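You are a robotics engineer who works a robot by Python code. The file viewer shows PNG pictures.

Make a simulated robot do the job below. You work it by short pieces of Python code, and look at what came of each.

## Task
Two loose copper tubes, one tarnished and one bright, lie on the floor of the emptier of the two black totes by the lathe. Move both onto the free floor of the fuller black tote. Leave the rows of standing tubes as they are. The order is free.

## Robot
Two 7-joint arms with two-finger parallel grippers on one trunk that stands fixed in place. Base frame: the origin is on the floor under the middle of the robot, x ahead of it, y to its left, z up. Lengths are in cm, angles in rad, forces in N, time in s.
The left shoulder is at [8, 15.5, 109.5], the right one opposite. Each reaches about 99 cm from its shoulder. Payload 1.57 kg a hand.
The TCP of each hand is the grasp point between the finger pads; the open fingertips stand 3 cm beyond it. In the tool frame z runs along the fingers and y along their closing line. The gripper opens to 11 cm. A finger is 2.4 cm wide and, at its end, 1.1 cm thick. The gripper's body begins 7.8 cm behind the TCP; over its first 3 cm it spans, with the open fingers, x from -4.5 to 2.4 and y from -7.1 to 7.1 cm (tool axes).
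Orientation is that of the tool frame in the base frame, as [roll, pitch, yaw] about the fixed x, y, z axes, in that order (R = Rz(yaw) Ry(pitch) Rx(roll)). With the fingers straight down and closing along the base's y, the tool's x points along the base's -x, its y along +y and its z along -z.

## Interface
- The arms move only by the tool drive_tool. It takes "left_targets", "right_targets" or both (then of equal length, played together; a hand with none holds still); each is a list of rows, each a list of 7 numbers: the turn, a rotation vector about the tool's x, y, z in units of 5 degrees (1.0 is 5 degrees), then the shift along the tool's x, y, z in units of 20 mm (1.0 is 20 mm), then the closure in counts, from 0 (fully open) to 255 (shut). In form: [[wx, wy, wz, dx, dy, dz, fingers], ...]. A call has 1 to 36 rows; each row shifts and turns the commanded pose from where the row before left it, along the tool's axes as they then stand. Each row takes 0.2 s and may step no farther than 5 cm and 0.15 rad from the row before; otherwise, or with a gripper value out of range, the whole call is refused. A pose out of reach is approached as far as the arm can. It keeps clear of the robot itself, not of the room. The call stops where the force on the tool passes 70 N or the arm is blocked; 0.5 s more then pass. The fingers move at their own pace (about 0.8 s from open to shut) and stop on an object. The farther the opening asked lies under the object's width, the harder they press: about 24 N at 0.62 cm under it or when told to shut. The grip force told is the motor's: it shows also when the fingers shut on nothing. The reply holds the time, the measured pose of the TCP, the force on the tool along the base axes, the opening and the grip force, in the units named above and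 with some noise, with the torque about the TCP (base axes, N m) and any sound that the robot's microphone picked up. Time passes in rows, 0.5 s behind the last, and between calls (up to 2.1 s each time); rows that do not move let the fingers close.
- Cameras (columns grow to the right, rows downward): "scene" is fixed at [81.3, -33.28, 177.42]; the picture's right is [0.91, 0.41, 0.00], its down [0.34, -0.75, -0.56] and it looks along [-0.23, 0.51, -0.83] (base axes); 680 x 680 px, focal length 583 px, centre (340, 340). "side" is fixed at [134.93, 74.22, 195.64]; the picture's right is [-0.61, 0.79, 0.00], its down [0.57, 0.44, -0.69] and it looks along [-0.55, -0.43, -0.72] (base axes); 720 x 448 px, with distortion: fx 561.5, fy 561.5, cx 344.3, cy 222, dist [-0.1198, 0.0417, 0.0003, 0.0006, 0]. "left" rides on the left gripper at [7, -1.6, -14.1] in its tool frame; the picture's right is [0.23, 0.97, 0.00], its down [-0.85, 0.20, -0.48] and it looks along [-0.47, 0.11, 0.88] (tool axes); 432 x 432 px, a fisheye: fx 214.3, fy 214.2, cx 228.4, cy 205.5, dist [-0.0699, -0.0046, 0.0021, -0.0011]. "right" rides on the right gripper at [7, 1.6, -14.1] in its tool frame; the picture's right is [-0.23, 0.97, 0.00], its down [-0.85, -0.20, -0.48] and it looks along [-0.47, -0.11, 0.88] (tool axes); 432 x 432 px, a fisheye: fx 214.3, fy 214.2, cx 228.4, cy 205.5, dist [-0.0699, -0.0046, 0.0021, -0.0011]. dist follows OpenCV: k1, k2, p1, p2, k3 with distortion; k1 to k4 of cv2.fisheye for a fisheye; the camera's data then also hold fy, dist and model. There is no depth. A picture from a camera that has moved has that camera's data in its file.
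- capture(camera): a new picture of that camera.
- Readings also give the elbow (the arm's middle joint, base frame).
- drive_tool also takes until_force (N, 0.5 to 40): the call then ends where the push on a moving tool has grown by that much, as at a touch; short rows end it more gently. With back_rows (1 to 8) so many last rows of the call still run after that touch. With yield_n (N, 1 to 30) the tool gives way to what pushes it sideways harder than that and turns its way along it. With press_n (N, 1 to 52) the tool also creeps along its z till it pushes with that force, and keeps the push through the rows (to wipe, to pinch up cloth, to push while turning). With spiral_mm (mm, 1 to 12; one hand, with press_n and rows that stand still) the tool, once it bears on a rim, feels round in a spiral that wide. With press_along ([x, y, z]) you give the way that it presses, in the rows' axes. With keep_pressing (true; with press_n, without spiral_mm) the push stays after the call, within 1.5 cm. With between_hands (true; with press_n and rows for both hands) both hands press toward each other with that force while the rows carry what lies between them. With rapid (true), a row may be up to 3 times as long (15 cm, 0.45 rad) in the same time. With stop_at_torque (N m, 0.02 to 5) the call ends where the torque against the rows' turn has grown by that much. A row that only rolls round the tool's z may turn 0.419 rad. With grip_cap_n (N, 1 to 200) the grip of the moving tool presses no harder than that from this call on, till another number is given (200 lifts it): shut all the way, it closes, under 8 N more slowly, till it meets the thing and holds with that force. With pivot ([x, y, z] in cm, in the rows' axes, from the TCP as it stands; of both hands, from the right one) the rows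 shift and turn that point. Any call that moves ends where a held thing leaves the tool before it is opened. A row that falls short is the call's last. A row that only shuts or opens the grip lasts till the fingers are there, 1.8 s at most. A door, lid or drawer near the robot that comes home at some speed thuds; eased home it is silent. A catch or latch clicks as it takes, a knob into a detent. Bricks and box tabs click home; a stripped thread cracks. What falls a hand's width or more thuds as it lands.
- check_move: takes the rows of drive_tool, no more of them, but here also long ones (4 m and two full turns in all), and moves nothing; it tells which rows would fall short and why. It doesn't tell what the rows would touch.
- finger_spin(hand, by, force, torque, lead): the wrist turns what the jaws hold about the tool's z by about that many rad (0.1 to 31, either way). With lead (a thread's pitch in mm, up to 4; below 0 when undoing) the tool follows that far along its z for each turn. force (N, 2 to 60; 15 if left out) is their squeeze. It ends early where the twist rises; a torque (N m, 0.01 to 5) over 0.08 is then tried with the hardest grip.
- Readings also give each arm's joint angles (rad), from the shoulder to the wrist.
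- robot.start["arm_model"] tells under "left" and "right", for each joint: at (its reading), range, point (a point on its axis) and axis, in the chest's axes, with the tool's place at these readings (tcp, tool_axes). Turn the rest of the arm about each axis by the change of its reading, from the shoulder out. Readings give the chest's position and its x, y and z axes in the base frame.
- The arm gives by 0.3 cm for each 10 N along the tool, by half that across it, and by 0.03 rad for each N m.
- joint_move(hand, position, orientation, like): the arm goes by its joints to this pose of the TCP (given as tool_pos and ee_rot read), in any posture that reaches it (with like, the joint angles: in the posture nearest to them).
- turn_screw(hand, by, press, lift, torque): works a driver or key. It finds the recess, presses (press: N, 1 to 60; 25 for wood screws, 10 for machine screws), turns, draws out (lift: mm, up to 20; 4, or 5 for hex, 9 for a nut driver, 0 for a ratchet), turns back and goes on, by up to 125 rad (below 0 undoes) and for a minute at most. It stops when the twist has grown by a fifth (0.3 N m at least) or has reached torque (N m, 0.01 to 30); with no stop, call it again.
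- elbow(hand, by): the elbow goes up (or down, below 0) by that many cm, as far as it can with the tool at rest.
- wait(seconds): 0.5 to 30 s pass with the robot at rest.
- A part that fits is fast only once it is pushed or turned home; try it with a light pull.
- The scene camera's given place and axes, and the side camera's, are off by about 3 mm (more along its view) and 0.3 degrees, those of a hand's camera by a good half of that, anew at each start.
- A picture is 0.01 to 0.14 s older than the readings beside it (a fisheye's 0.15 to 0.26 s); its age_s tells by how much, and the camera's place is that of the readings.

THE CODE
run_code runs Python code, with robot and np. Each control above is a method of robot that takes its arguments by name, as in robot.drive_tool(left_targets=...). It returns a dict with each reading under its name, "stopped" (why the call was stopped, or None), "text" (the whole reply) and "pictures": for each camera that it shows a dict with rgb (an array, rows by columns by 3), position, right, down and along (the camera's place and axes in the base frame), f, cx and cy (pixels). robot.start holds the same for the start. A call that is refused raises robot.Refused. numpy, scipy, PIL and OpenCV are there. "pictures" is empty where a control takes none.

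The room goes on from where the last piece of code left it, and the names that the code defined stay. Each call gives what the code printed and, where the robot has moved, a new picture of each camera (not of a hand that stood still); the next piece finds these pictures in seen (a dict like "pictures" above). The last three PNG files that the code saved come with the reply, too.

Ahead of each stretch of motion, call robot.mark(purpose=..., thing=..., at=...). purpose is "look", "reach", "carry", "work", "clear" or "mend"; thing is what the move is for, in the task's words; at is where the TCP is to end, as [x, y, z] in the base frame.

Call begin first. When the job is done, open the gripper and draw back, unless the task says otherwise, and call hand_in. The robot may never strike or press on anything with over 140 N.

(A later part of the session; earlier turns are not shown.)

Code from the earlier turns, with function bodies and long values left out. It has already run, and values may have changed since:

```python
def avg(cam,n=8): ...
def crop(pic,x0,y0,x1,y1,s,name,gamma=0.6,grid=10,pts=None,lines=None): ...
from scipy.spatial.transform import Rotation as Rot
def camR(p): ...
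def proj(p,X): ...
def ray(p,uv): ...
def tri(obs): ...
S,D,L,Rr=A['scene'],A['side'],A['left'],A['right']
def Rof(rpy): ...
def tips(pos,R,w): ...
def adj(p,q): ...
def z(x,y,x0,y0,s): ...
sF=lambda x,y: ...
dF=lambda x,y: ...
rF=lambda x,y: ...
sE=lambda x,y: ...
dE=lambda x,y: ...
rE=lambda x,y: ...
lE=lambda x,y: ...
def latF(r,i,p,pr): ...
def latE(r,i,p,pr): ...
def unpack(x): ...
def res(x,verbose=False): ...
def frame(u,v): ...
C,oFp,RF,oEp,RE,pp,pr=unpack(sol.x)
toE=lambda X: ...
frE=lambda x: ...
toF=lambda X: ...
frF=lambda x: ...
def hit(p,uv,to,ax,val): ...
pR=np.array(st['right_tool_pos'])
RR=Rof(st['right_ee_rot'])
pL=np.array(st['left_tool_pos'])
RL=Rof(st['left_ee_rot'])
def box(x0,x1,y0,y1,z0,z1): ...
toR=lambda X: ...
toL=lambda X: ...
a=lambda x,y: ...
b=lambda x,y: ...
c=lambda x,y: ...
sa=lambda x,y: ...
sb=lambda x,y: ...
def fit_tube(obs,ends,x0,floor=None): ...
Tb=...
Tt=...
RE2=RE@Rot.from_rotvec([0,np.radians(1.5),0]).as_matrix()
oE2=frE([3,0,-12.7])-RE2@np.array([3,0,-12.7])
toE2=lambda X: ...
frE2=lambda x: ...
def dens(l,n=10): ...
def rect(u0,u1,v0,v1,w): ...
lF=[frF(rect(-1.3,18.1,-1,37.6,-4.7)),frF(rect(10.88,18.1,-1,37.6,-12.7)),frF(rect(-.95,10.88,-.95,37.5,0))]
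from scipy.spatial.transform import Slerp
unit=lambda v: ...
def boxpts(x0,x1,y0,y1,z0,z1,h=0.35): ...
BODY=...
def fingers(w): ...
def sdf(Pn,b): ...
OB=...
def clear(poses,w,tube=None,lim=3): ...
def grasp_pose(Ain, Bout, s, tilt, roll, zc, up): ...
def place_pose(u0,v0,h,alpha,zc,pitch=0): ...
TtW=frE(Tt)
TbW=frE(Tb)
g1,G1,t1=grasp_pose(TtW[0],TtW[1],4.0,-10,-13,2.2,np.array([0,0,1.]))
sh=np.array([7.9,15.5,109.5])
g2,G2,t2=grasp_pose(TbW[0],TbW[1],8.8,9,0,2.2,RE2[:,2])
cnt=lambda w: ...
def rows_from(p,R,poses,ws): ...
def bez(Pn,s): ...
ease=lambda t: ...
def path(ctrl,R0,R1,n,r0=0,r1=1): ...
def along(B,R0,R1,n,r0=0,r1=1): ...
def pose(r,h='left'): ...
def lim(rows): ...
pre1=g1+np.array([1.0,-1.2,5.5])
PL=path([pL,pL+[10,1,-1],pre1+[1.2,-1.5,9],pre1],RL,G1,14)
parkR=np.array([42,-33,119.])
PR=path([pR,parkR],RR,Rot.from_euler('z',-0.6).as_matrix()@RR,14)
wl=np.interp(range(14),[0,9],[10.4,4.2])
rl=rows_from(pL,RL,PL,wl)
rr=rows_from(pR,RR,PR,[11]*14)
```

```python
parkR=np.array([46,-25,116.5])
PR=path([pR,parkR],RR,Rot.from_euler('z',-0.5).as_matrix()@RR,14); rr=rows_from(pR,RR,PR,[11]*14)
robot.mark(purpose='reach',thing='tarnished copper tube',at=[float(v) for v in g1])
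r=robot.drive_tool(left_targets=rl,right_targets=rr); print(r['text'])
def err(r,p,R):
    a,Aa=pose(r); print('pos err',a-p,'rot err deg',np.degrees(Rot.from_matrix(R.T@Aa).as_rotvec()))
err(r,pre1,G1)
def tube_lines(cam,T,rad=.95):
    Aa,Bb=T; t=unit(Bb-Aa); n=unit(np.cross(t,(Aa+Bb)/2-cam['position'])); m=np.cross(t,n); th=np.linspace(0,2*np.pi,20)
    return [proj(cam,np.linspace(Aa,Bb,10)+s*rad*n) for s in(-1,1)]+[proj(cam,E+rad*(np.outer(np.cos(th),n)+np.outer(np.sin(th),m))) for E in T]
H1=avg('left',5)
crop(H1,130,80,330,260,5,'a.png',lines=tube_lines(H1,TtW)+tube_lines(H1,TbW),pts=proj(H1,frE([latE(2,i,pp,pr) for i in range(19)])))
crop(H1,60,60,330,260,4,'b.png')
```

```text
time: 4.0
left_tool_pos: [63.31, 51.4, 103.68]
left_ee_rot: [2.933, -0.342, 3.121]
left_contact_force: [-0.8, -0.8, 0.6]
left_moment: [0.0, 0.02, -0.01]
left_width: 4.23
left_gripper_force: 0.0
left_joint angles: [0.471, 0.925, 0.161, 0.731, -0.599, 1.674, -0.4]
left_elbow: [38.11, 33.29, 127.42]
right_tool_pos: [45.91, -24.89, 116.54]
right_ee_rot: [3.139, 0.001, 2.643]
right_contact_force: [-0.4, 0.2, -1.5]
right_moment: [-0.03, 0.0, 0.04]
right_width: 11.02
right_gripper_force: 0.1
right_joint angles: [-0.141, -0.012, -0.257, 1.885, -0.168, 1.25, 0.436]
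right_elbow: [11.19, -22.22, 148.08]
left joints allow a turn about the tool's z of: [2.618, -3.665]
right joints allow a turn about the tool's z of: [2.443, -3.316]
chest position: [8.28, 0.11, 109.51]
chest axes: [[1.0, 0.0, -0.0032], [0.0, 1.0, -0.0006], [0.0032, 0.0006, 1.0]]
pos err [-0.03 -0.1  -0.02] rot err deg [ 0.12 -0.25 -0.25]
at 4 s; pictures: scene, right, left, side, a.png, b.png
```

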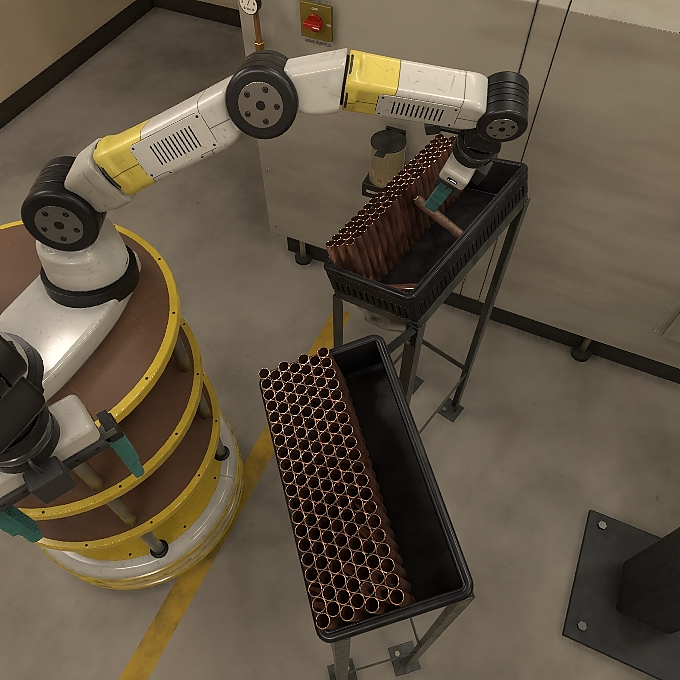

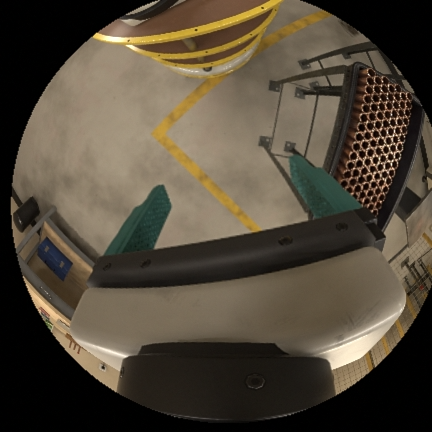

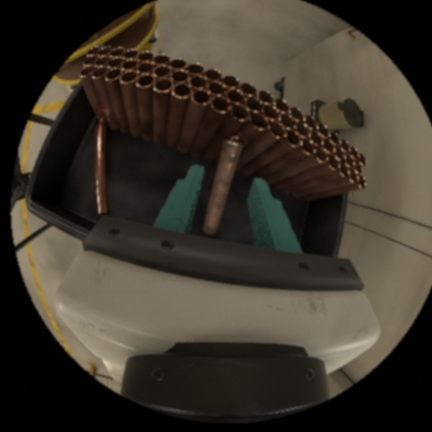

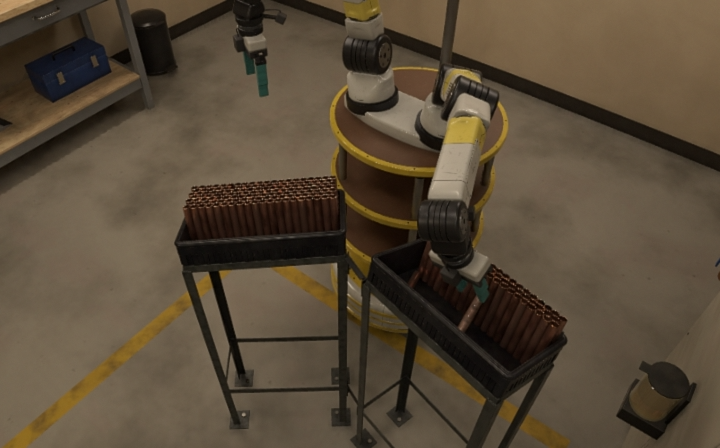

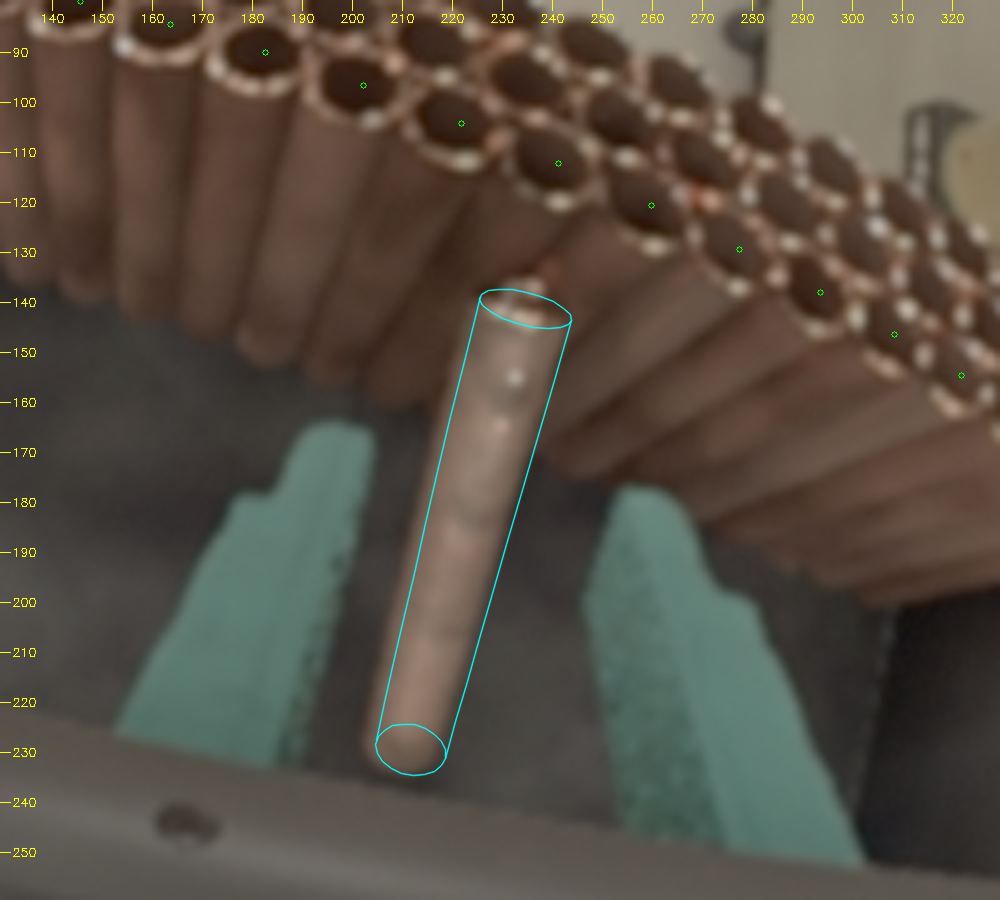

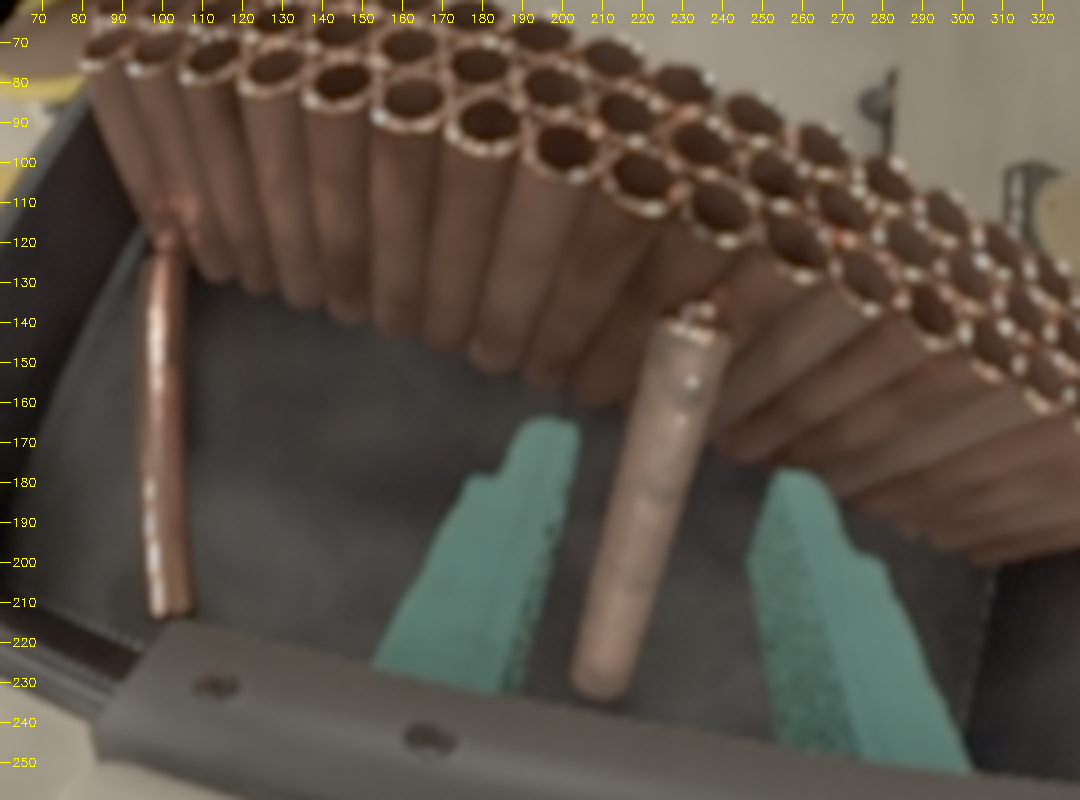

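```python
pc,Rc=pose(r)
tt=tips(pc,Rc,4.23)
crop(H1,70,100,290,250,5,'a.png',lines=tube_lines(H1,TbW)+[proj(H1,t) for t in tt])
S1=avg('scene',5); D1=avg('side',5)
crop(S1,400,150,490,250,9,'b.png',lines=[proj(C['S'],t) for t in tt]+tube_lines(C['S'],TtW))
crop(D1,420,245,510,340,9,'c.png',lines=[proj(C['D'],t) for t in tt]+tube_lines(C['D'],TtW))
```

```text
at 4 s; pictures: a.png, b.png, c.png
```

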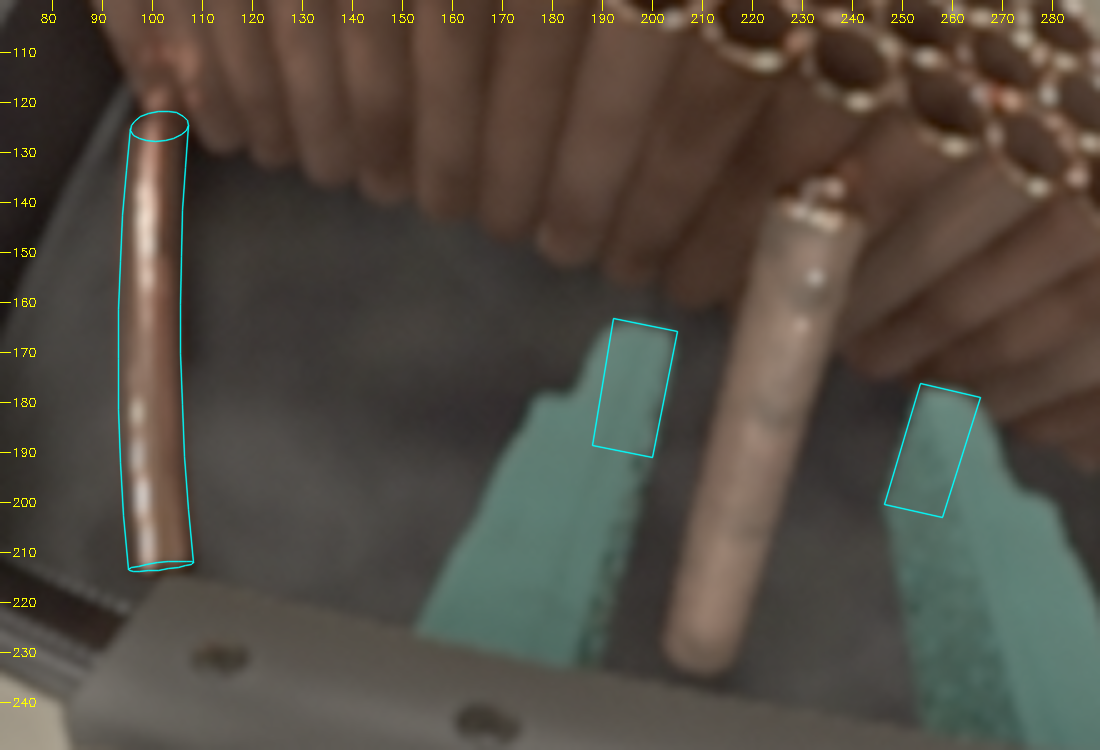

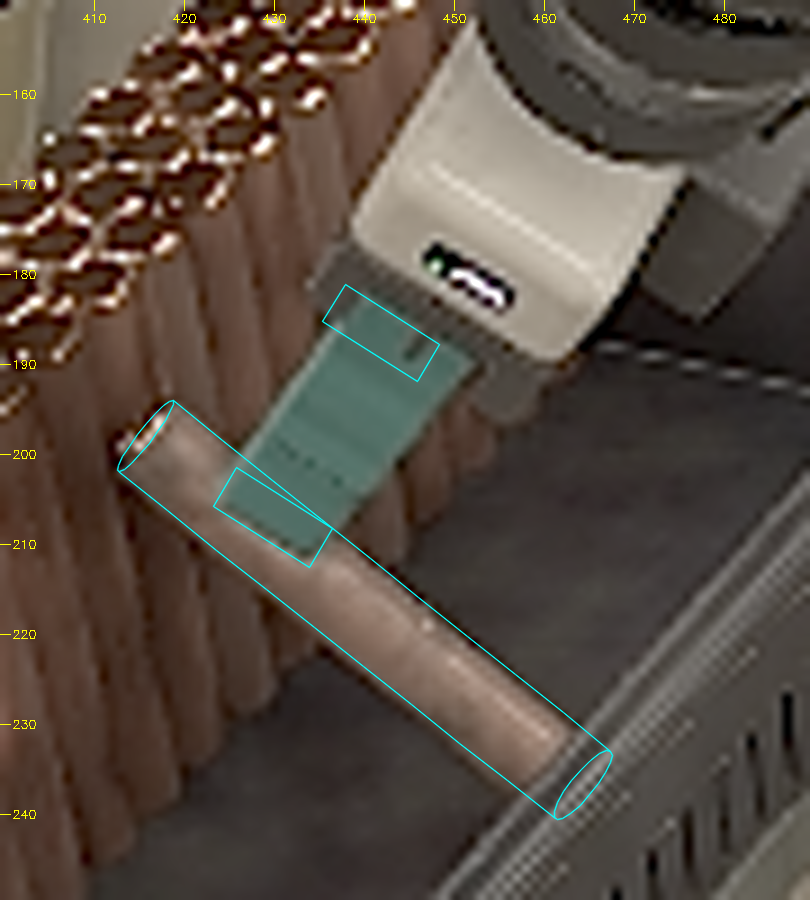

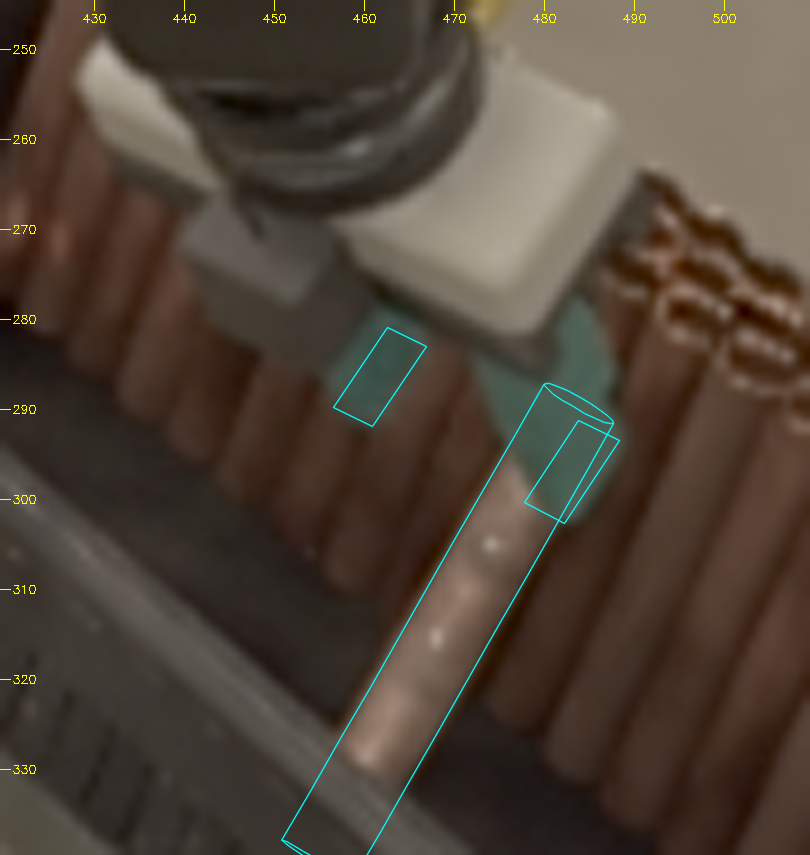

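```python
g1c=g1+np.array([-0.05,-0.08,-0.03])
P1=path([pre1,g1c],G1,G1,5)
rows=rows_from(pre1,G1,P1+[P1[-1]],[4.2]*5+[0])
r=robot.drive_tool(left_targets=rows); print(r['text']); err(r,g1c,G1)
H=avg('left',4); pc,Rc=pose(r)
crop(H,150,90,310,250,6,'a.png',lines=tube_lines(H,t1@Rc.T+pc))
crop(avg('scene',4),390,160,490,260,8,'b.png',lines=tube_lines(C['S'],t1@Rc.T+pc))
```

```text
time: 6.5
left_tool_pos: [62.12, 52.62, 98.21]
left_ee_rot: [2.931, -0.346, 3.12]
left_contact_force: [-1.6, -0.6, 1.9]
left_moment: [0.01, -0.01, 0.0]
left_width: 1.85
left_gripper_force: 24.0
left_joint angles: [0.522, 0.937, 0.187, 0.864, -0.625, 1.546, -0.349]
left_elbow: [37.64, 35.07, 126.81]
right_tool_pos: [45.91, -24.89, 116.54]
right_ee_rot: [3.139, -0.001, 2.643]
right_contact_force: [0.3, 0.5, 0.1]
right_moment: [-0.02, -0.03, 0.0]
right_width: 11.02
right_gripper_force: 0.1
right_joint angles: [-0.141, -0.014, -0.257, 1.885, -0.168, 1.251, 0.436]
right_elbow: [11.19, -22.22, 148.08]
left joints allow a turn about the tool's z of: [2.793, -3.665]
chest position: [8.26, 0.11, 109.51]
chest axes: [[1.0, 0.0001, -0.003], [-0.0001, 1.0, -0.0006], [0.003, 0.0006, 1.0]]
pos err [-0.17 -0.    0.04] rot err deg [-0.02 -0.03 -0.15]
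at 6 s; pictures: scene, left, side, a.png, b.png
```

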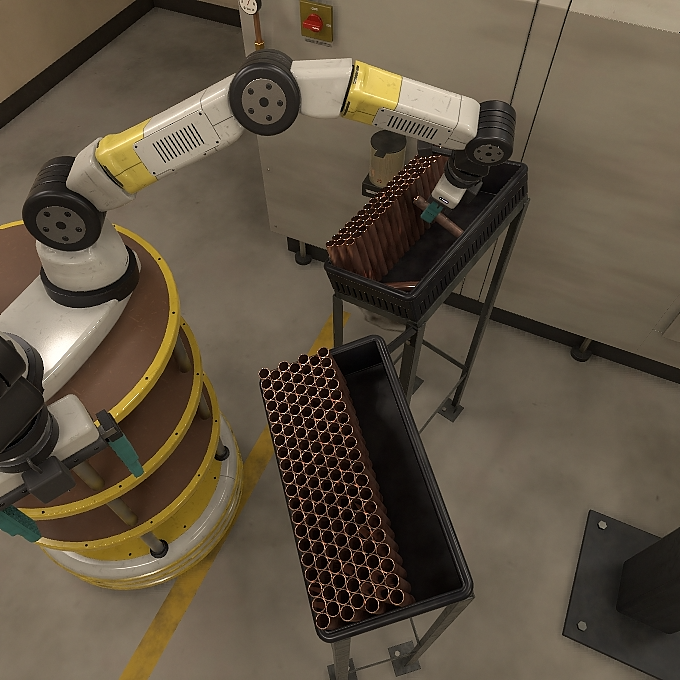

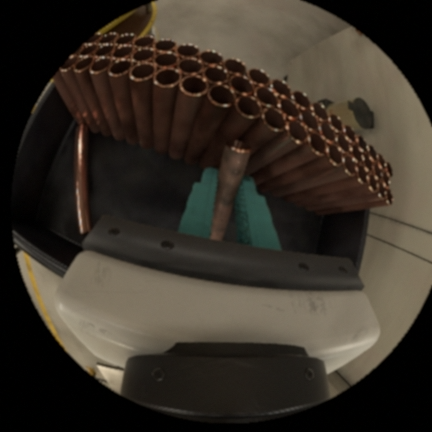

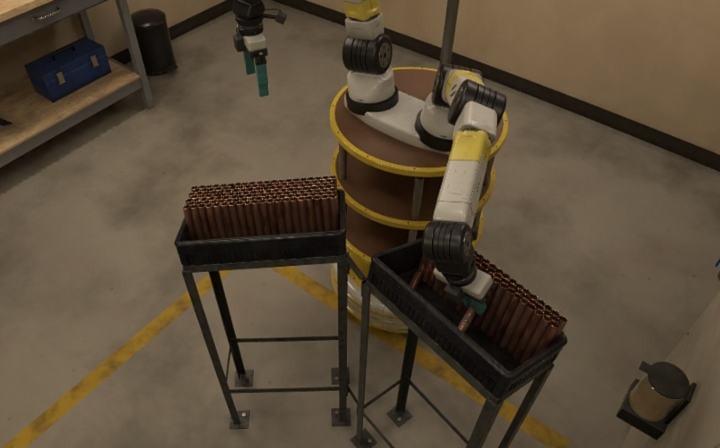

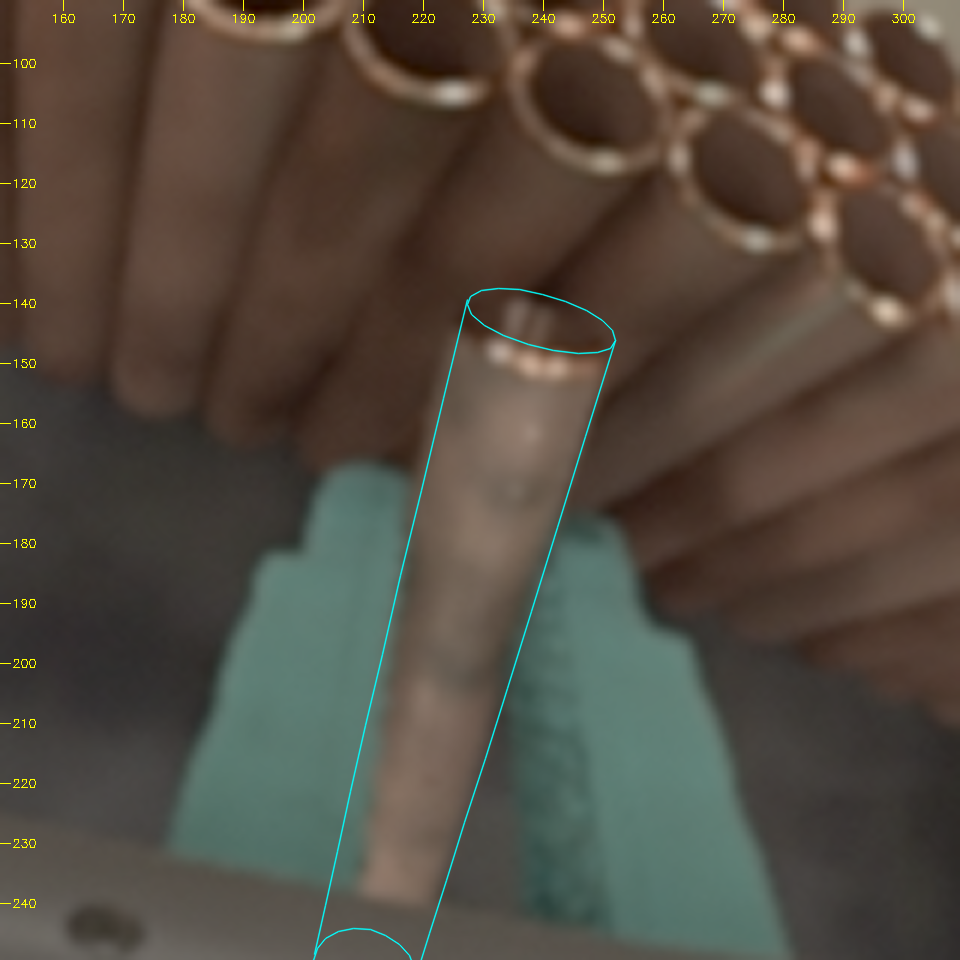

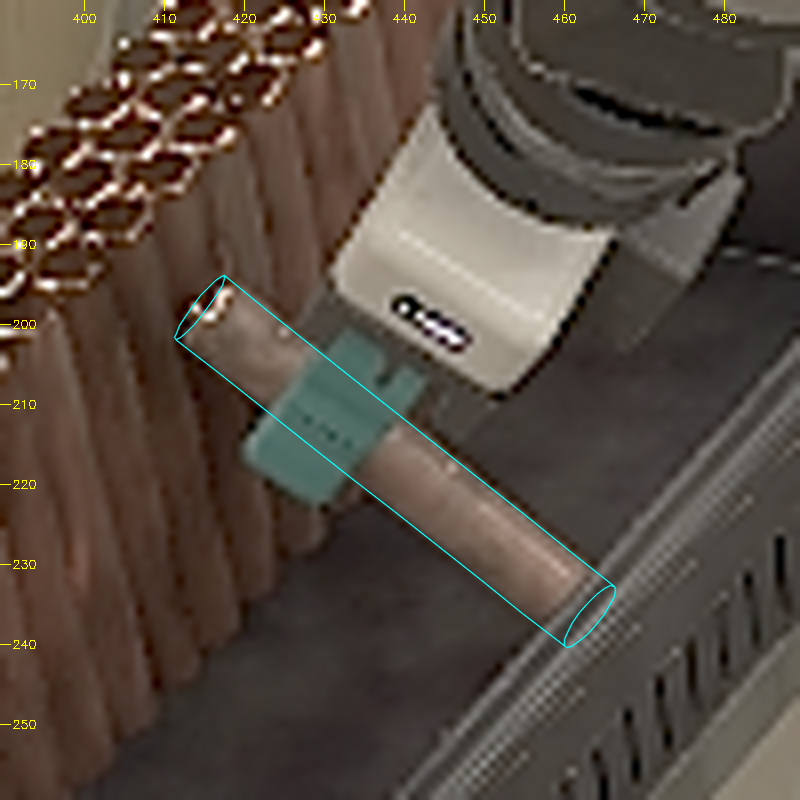

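```python
t1=t1+[-.18,0,0]
q1,Q1=place_pose(14.1,17.5,2.7,6,2.2)
upF=unit(RF@[0.05,0,1]); preq1=q1+upF*7
upE=unit(RE2@[0.2,-0.05,1])
ctrl=[g1c,g1c+upE*16,g1c+upE*20+[2,-8,0],preq1+upF*17+[-2,10,0],preq1+upF*14,preq1]
PC=path(ctrl,G1,Q1,26,0.13,0.8)
rows=rows_from(g1c,G1,PC,[0]*26); print(lim(rows)); print(clear(PC[1:],1.9,t1,5)); print(np.array([p for p,_ in PC]))
print([round(float(np.linalg.norm(p-24.3*R[:,2]-sh)),1) for p,R in PC])
print(robot.check_move(left_targets=rows)['text'])
```

```text
(np.float64(0.11319878727336023), np.float64(4.1659147734396065))
{('body', 'Ewall'): (4.95, 0), ('fing', 'Erows'): (1.57, 0), ('tube', 'Erows'): (-0.23, 0), ('tube', 'Ewall'): (0.77, 4), ('tube', 'Efloor'): (0.58, 0), ('fing', 'Frows'): (1.25, 24), ('tube', 'Frows'): (2.46, 24), ('tube', 'Fwall'): (2.74, 24), ('fing', 'Fwall'): (1.57, 24)}
[[ 62.25  52.6   98.48]
 [ 62.15  52.5   99.38]
 [ 62.    52.3  100.81]
 [ 61.84  51.89 102.7 ]
 [ 61.71  51.1  104.95]
 [ 61.71  49.72 107.35]
 [ 61.89  47.58 109.62]
 [ 62.29  44.75 111.5 ]
 [ 62.86  41.43 112.94]
 [ 63.55  37.77 113.98]
 [ 64.34  33.89 114.69]
 [ 65.18  29.89 115.13]
 [ 66.07  25.82 115.32]
 [ 66.99  21.76 115.29]
 [ 67.92  17.75 115.04]
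 [ 68.84  13.88 114.56]
 [ 69.76  10.19 113.82]
 [ 70.65   6.78 112.78]
 [ 71.49   3.79 111.36]
 [ 72.26   1.41 109.5 ]
 [ 72.89  -0.11 107.26]
 [ 73.33  -0.75 105.02]
 [ 73.61  -0.87 103.1 ]
 [ 73.79  -0.77 101.66]
 [ 73.88  -0.65 100.77]
 [ 73.91  -0.6  100.46]]
[70.9, 70.9, 70.9, 71.0, 71.1, 71.2, 71.0, 70.7, 70.1, 69.4, 68.7, 68.1, 67.5, 67.2, 67.1, 67.2, 67.6, 68.3, 69.0, 69.6, 69.8, 69.7, 69.5, 69.3, 69.1, 69.1]
every row is in reach
at 6 s; pictures: scene, side
```

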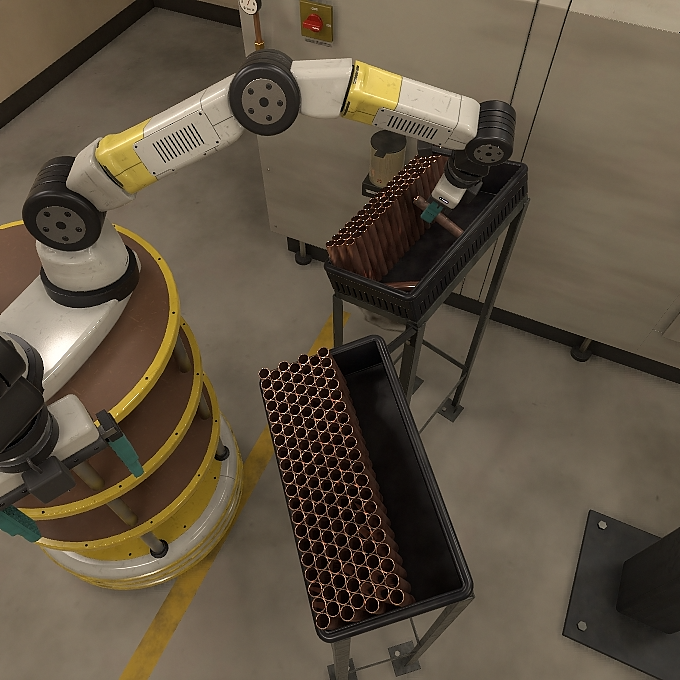

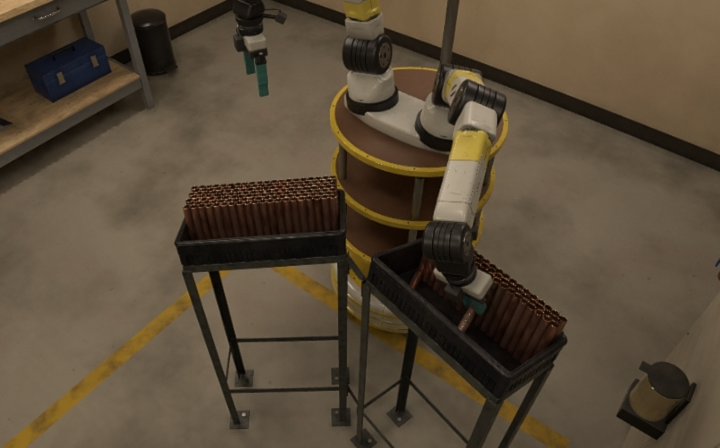

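```python
ctrl=[g1c,g1c+RE2@[2.6,0,8],g1c+RE2@[-2.5,0,19],g1c+RE2@[3,-12,21],preq1+upF*17+[-2,9,0],preq1+upF*12,preq1]
PC=path(ctrl,G1,Q1,27,0.15,0.8)
for i in range(8): print(i,toE2(PC[i][0])-toE2(g1c),clear([PC[i]],1.9,t1,4))
rows=rows_from(g1c,G1,PC,[0]*27); print(lim(rows)); cl=clear(PC[3:],1.9,t1,5); print(cl)
if min(v[0] for v in cl.values())>0.9 and lim(rows)[0]<0.145 and lim(rows)[1]<4.9:
    robot.mark(purpose='carry',thing='tarnished copper tube',at=[float(v) for v in q1])
    r=robot.drive_tool(left_targets=rows); print(r['text']); err(r,preq1,Q1)
    H=avg('left',4); pc,Rc=pose(r); S2=avg('scene',4)
    crop(H,110,70,350,270,5,'a.png',lines=tube_lines(H,t1@Rc.T+pc)+[proj(H,frF(dens(np.array(l,float)))) for l in ([[18,15,-4.5],[18,37.6,-4.5],[11,37.6,-4.5]],[[18.1,15,-12.7],[18.1,37.6,-12.7],[10.88,37.6,-12.7],[10.88,15,-12.7]])],pts=proj(H,frF([latF(k,i,pp,pr) for i in range(8,20) for k in (4,6)])))
    crop(S2,310,380,480,620,4,'b.png',lines=tube_lines(C['S'],t1@Rc.T+pc))
    crop(avg('side',4),190,140,320,260,7,'c.png',lines=tube_lines(C['D'],t1@Rc.T+pc))
```

```text
0 [ 0.09 -0.    0.28] {('fing', 'Erows'): (1.41, 0), ('tube', 'Erows'): (-0.39, 0), ('tube', 'Ewall'): (3.16, 0), ('tube', 'Efloor'): (-0.32, 0)}
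1 [ 0.3  -0.    1.12] {('fing', 'Erows'): (1.62, 0), ('tube', 'Erows'): (-0.18, 0), ('tube', 'Ewall'): (2.94, 0), ('tube', 'Efloor'): (0.51, 0)}
2 [ 0.54 -0.03  2.48] {('fing', 'Erows'): (1.85, 0), ('tube', 'Erows'): (0.06, 0), ('tube', 'Ewall'): (2.71, 0), ('tube', 'Efloor'): (1.87, 0)}
3 [ 0.71 -0.15  4.32] {('fing', 'Erows'): (2.03, 0), ('tube', 'Erows'): (0.76, 0), ('tube', 'Ewall'): (2.54, 0), ('tube', 'Efloor'): (3.71, 0)}
4 [ 0.82 -0.51  6.58] {('fing', 'Erows'): (2.43, 0), ('tube', 'Erows'): (2.35, 0), ('tube', 'Ewall'): (2.42, 0)}
5 [ 0.99 -1.36  9.09] {('tube', 'Ewall'): (2.48, 0)}
6 [ 1.44 -3.   11.56] {('tube', 'Ewall'): (3.66, 0)}
7 [ 2.35 -5.45 13.56] {}
(np.float64(0.11190517525040886), np.float64(4.114230522002886))
{('fing', 'Erows'): (2.03, 0), ('tube', 'Erows'): (0.76, 0), ('tube', 'Ewall'): (2.42, 1), ('tube', 'Efloor'): (3.71, 0), ('fing', 'Frows'): (1.25, 23), ('tube', 'Frows'): (2.46, 23), ('fing', 'Fwall'): (1.57, 23), ('tube', 'Fwall'): (2.74, 23)}
at 6 s; pictures: none, as the robot has not moved
```

```python
def viewF(r,t):
    H=avg('left',4); pc,Rc=pose(r); S2=avg('scene',4); D2=avg('side',4)
    crop(H,110,70,350,270,5,'a.png',lines=tube_lines(H,t@Rc.T+pc)+[proj(H,frF(dens(np.array(l,float)))) for l in ([[18,15,-4.5],[18,37.6,-4.5],[11,37.6,-4.5]],[[18.1,15,-12.7],[18.1,37.6,-12.7],[10.88,37.6,-12.7],[10.88,15,-12.7]])],pts=proj(H,frF([latF(k,i,pp,pr) for i in range(8,20) for k in (4,6)])))
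    crop(S2,310,350,480,620,4,'b.png',lines=tube_lines(C['S'],t@Rc.T+pc))
    crop(D2,200,140,350,260,6,'c.png',lines=tube_lines(C['D'],t@Rc.T+pc))
    return H,S2,D2
robot.mark(purpose='carry',thing='tarnished copper tube',at=[float(v) for v in q1])
r=robot.drive_tool(left_targets=rows); print(r['text']); err(r,preq1,Q1)
H2,S2,D2=viewF(r,t1)
```

```text
time: 12.7
left_tool_pos: [73.82, -0.81, 100.5]
left_ee_rot: [3.013, -0.063, 2.27]
left_contact_force: [0.1, -0.2, -1.4]
left_moment: [-0.01, -0.03, 0.04]
left_width: 1.85
left_gripper_force: 23.9
left_joint angles: [-0.131, 0.955, 0.431, 1.009, -0.656, 1.347, -0.288]
left_elbow: [41.66, 12.75, 130.12]
right_tool_pos: [45.86, -25.1, 116.49]
right_ee_rot: [3.139, -0.001, 2.643]
right_contact_force: [0.2, 0.5, 0.2]
right_moment: [0.03, 0.04, 0.01]
right_width: 11.02
right_gripper_force: 0.1
right_joint angles: [-0.141, -0.016, -0.257, 1.887, -0.168, 1.251, 0.436]
right_elbow: [11.18, -22.21, 148.21]
left joints allow a turn about the tool's z of: [2.793, -3.84]
chest position: [8.44, -0.05, 109.51]
chest axes: [[1.0, 0.0, -0.0034], [0.0, 1.0, 0.0006], [0.0034, -0.0006, 1.0]]
pos err [-0.09 -0.21  0.04] rot err deg [-0.05 -0.02 -0.14]
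at 13 s; pictures: scene, left, side, a.png, b.png, c.png
```

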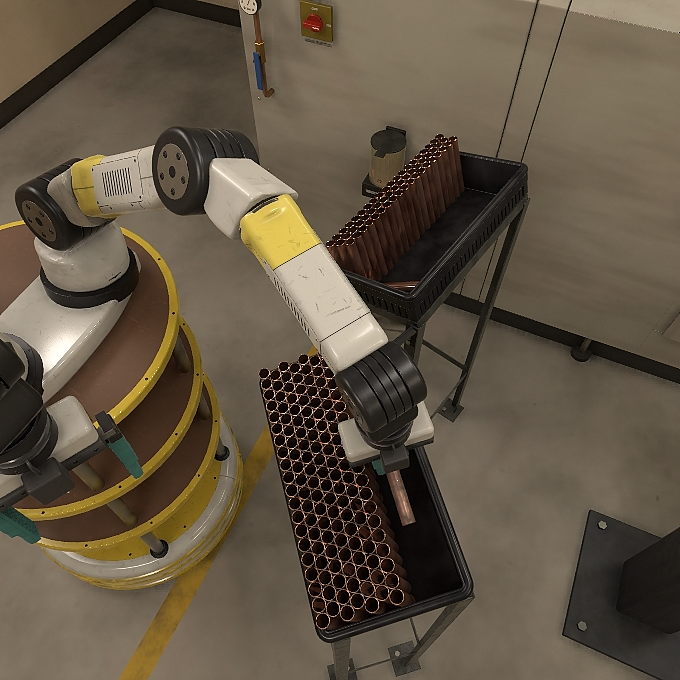

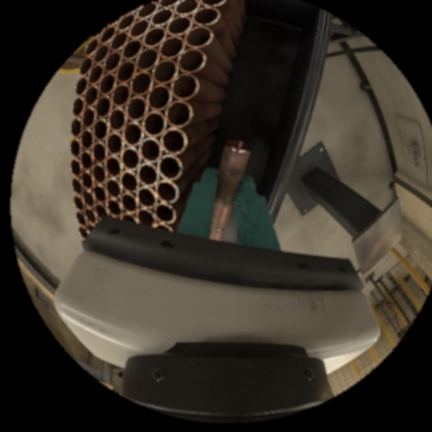

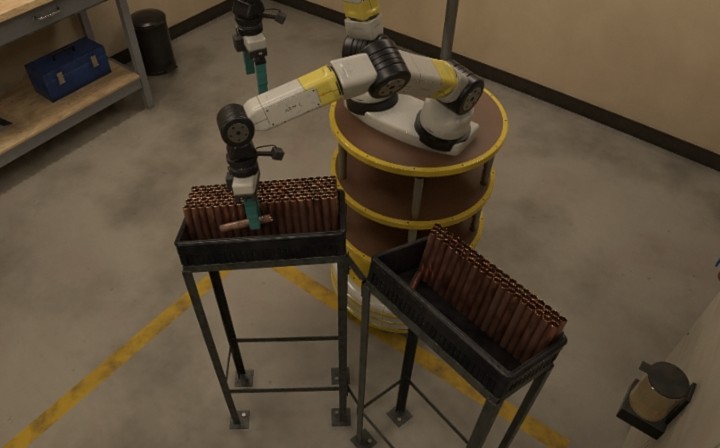

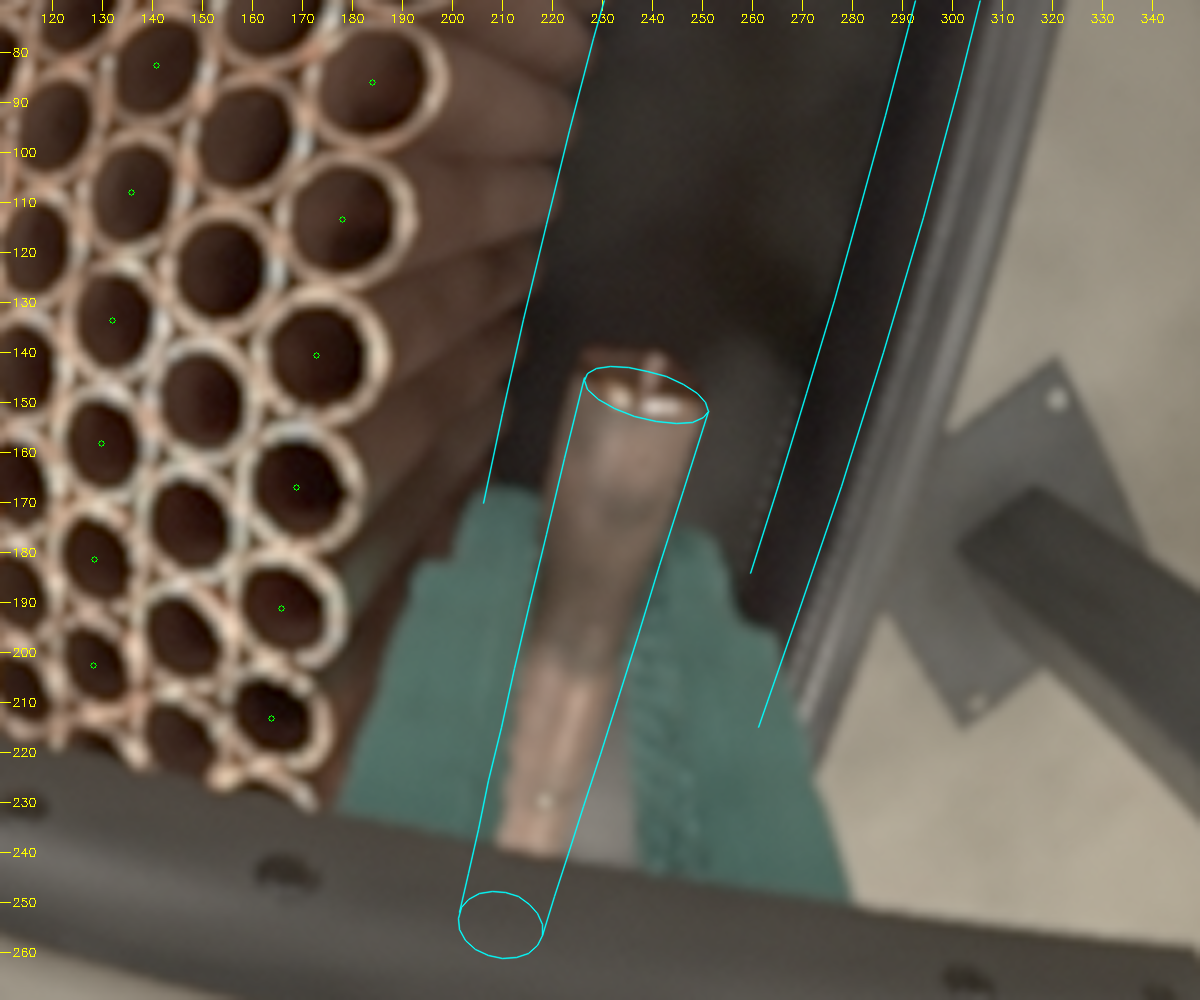

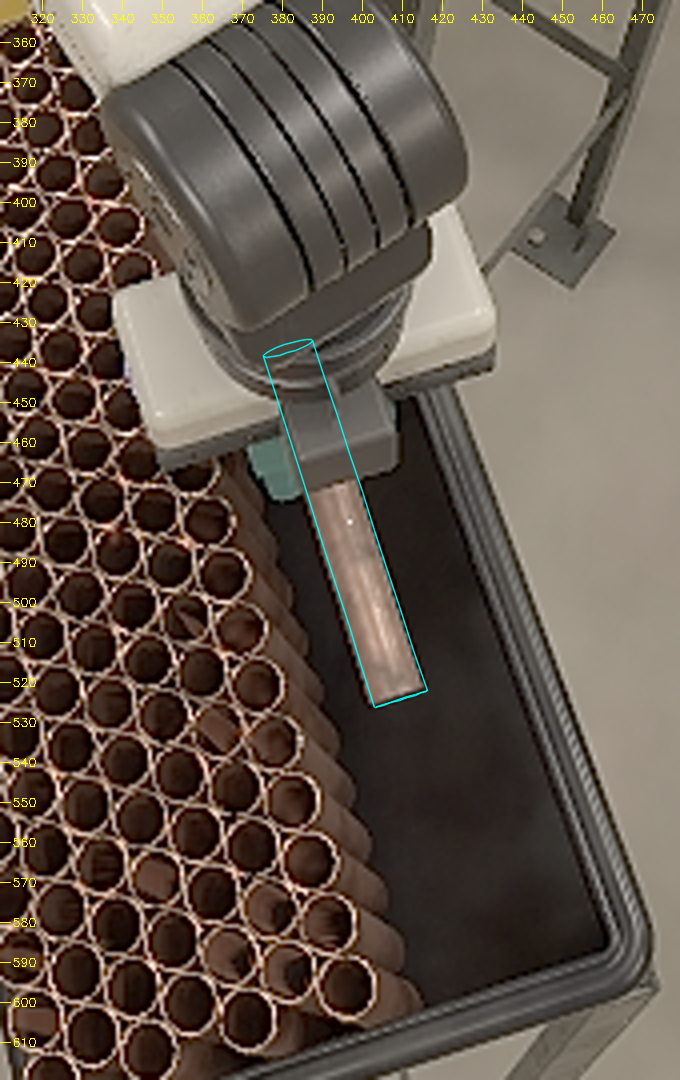

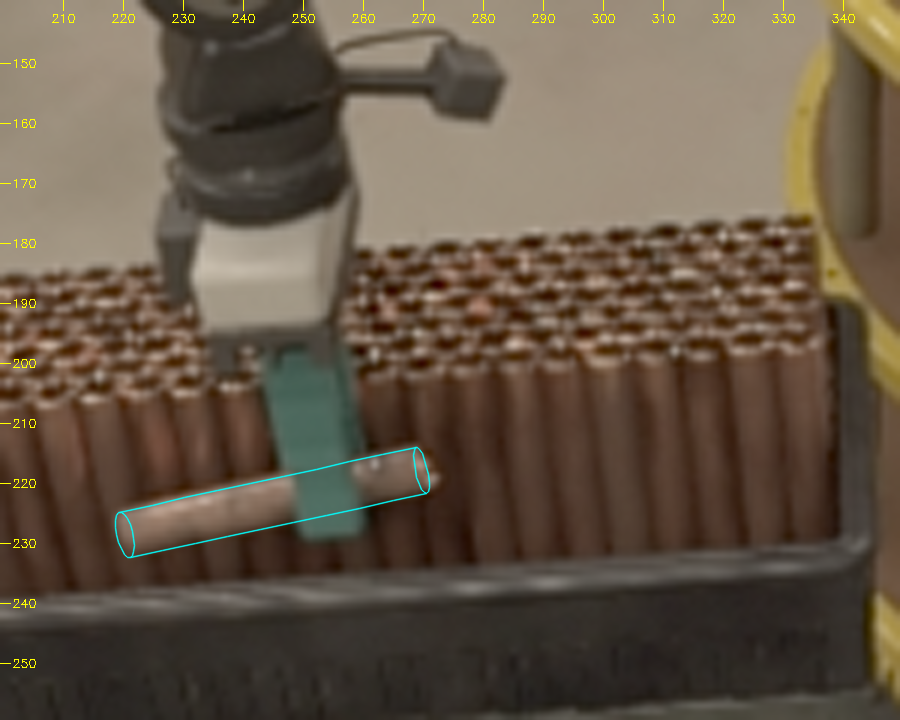

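```python
q1,Q1p=place_pose(14.1,17.5,2.68,6,2.2,pitch=2.0)
print(clear([(q1,Q1p)],2.4,t1))
q1c=q1+np.array([0.07,0.17,-0.03])
PD=path([preq1,q1c],Q1,Q1p,10)
r=robot.drive_tool(left_targets=rows_from(preq1,Q1,PD,[0]*10),until_force=3); print(r['text']); err(r,q1,Q1p)
print(clear([pose(r)],2.4,t1))
H3,S3,D3=viewF(r,t1)
```

```text
{('body', 'Frows'): (0.29, 0), ('fing', 'Frows'): (0.64, 0), ('fing', 'Fwall'): (0.45, 0), ('fing', 'Ffloor'): (1.59, 0), ('tube', 'Frows'): (2.08, 0), ('tube', 'Fwall'): (2.86, 0), ('tube', 'Ffloor'): (-0.08, 0)}
time: 16.2
left_tool_pos: [74.64, 0.64, 93.55]
left_ee_rot: [3.012, -0.099, 2.271]
left_contact_force: [0.6, -0.1, -0.9]
left_moment: [0.0, 0.02, 0.0]
left_width: 1.85
left_gripper_force: 24.2
left_joint angles: [-0.106, 1.051, 0.417, 1.019, -0.71, 1.276, -0.272]
left_elbow: [43.53, 12.83, 126.63]
right_tool_pos: [45.85, -25.1, 116.49]
right_ee_rot: [3.139, -0.001, 2.643]
right_contact_force: [0.1, 0.4, -0.2]
right_moment: [-0.02, 0.01, 0.01]
right_width: 11.02
right_gripper_force: 0.0
right_joint angles: [-0.141, -0.016, -0.257, 1.887, -0.168, 1.251, 0.436]
right_elbow: [11.18, -22.21, 148.21]
left joints allow a turn about the tool's z of: [2.793, -3.84]
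chest position: [8.45, -0.05, 109.51]
chest axes: [[1.0, 0.0, -0.0034], [0.0, 1.0, 0.0006], [0.0034, -0.0006, 1.0]]
pos err [-0.02  0.15 -0.02] rot err deg [-0.1   0.03  0.06]
{('body', 'Frows'): (0.24, 0), ('fing', 'Frows'): (0.71, 0), ('fing', 'Fwall'): (0.38, 0), ('fing', 'Ffloor'): (1.55, 0), ('tube', 'Frows'): (2.15, 0), ('tube', 'Fwall'): (2.78, 0), ('tube', 'Ffloor'): (-0.13, 0)}
at 16 s; pictures: scene, left, side, a.png, b.png, c.png
```

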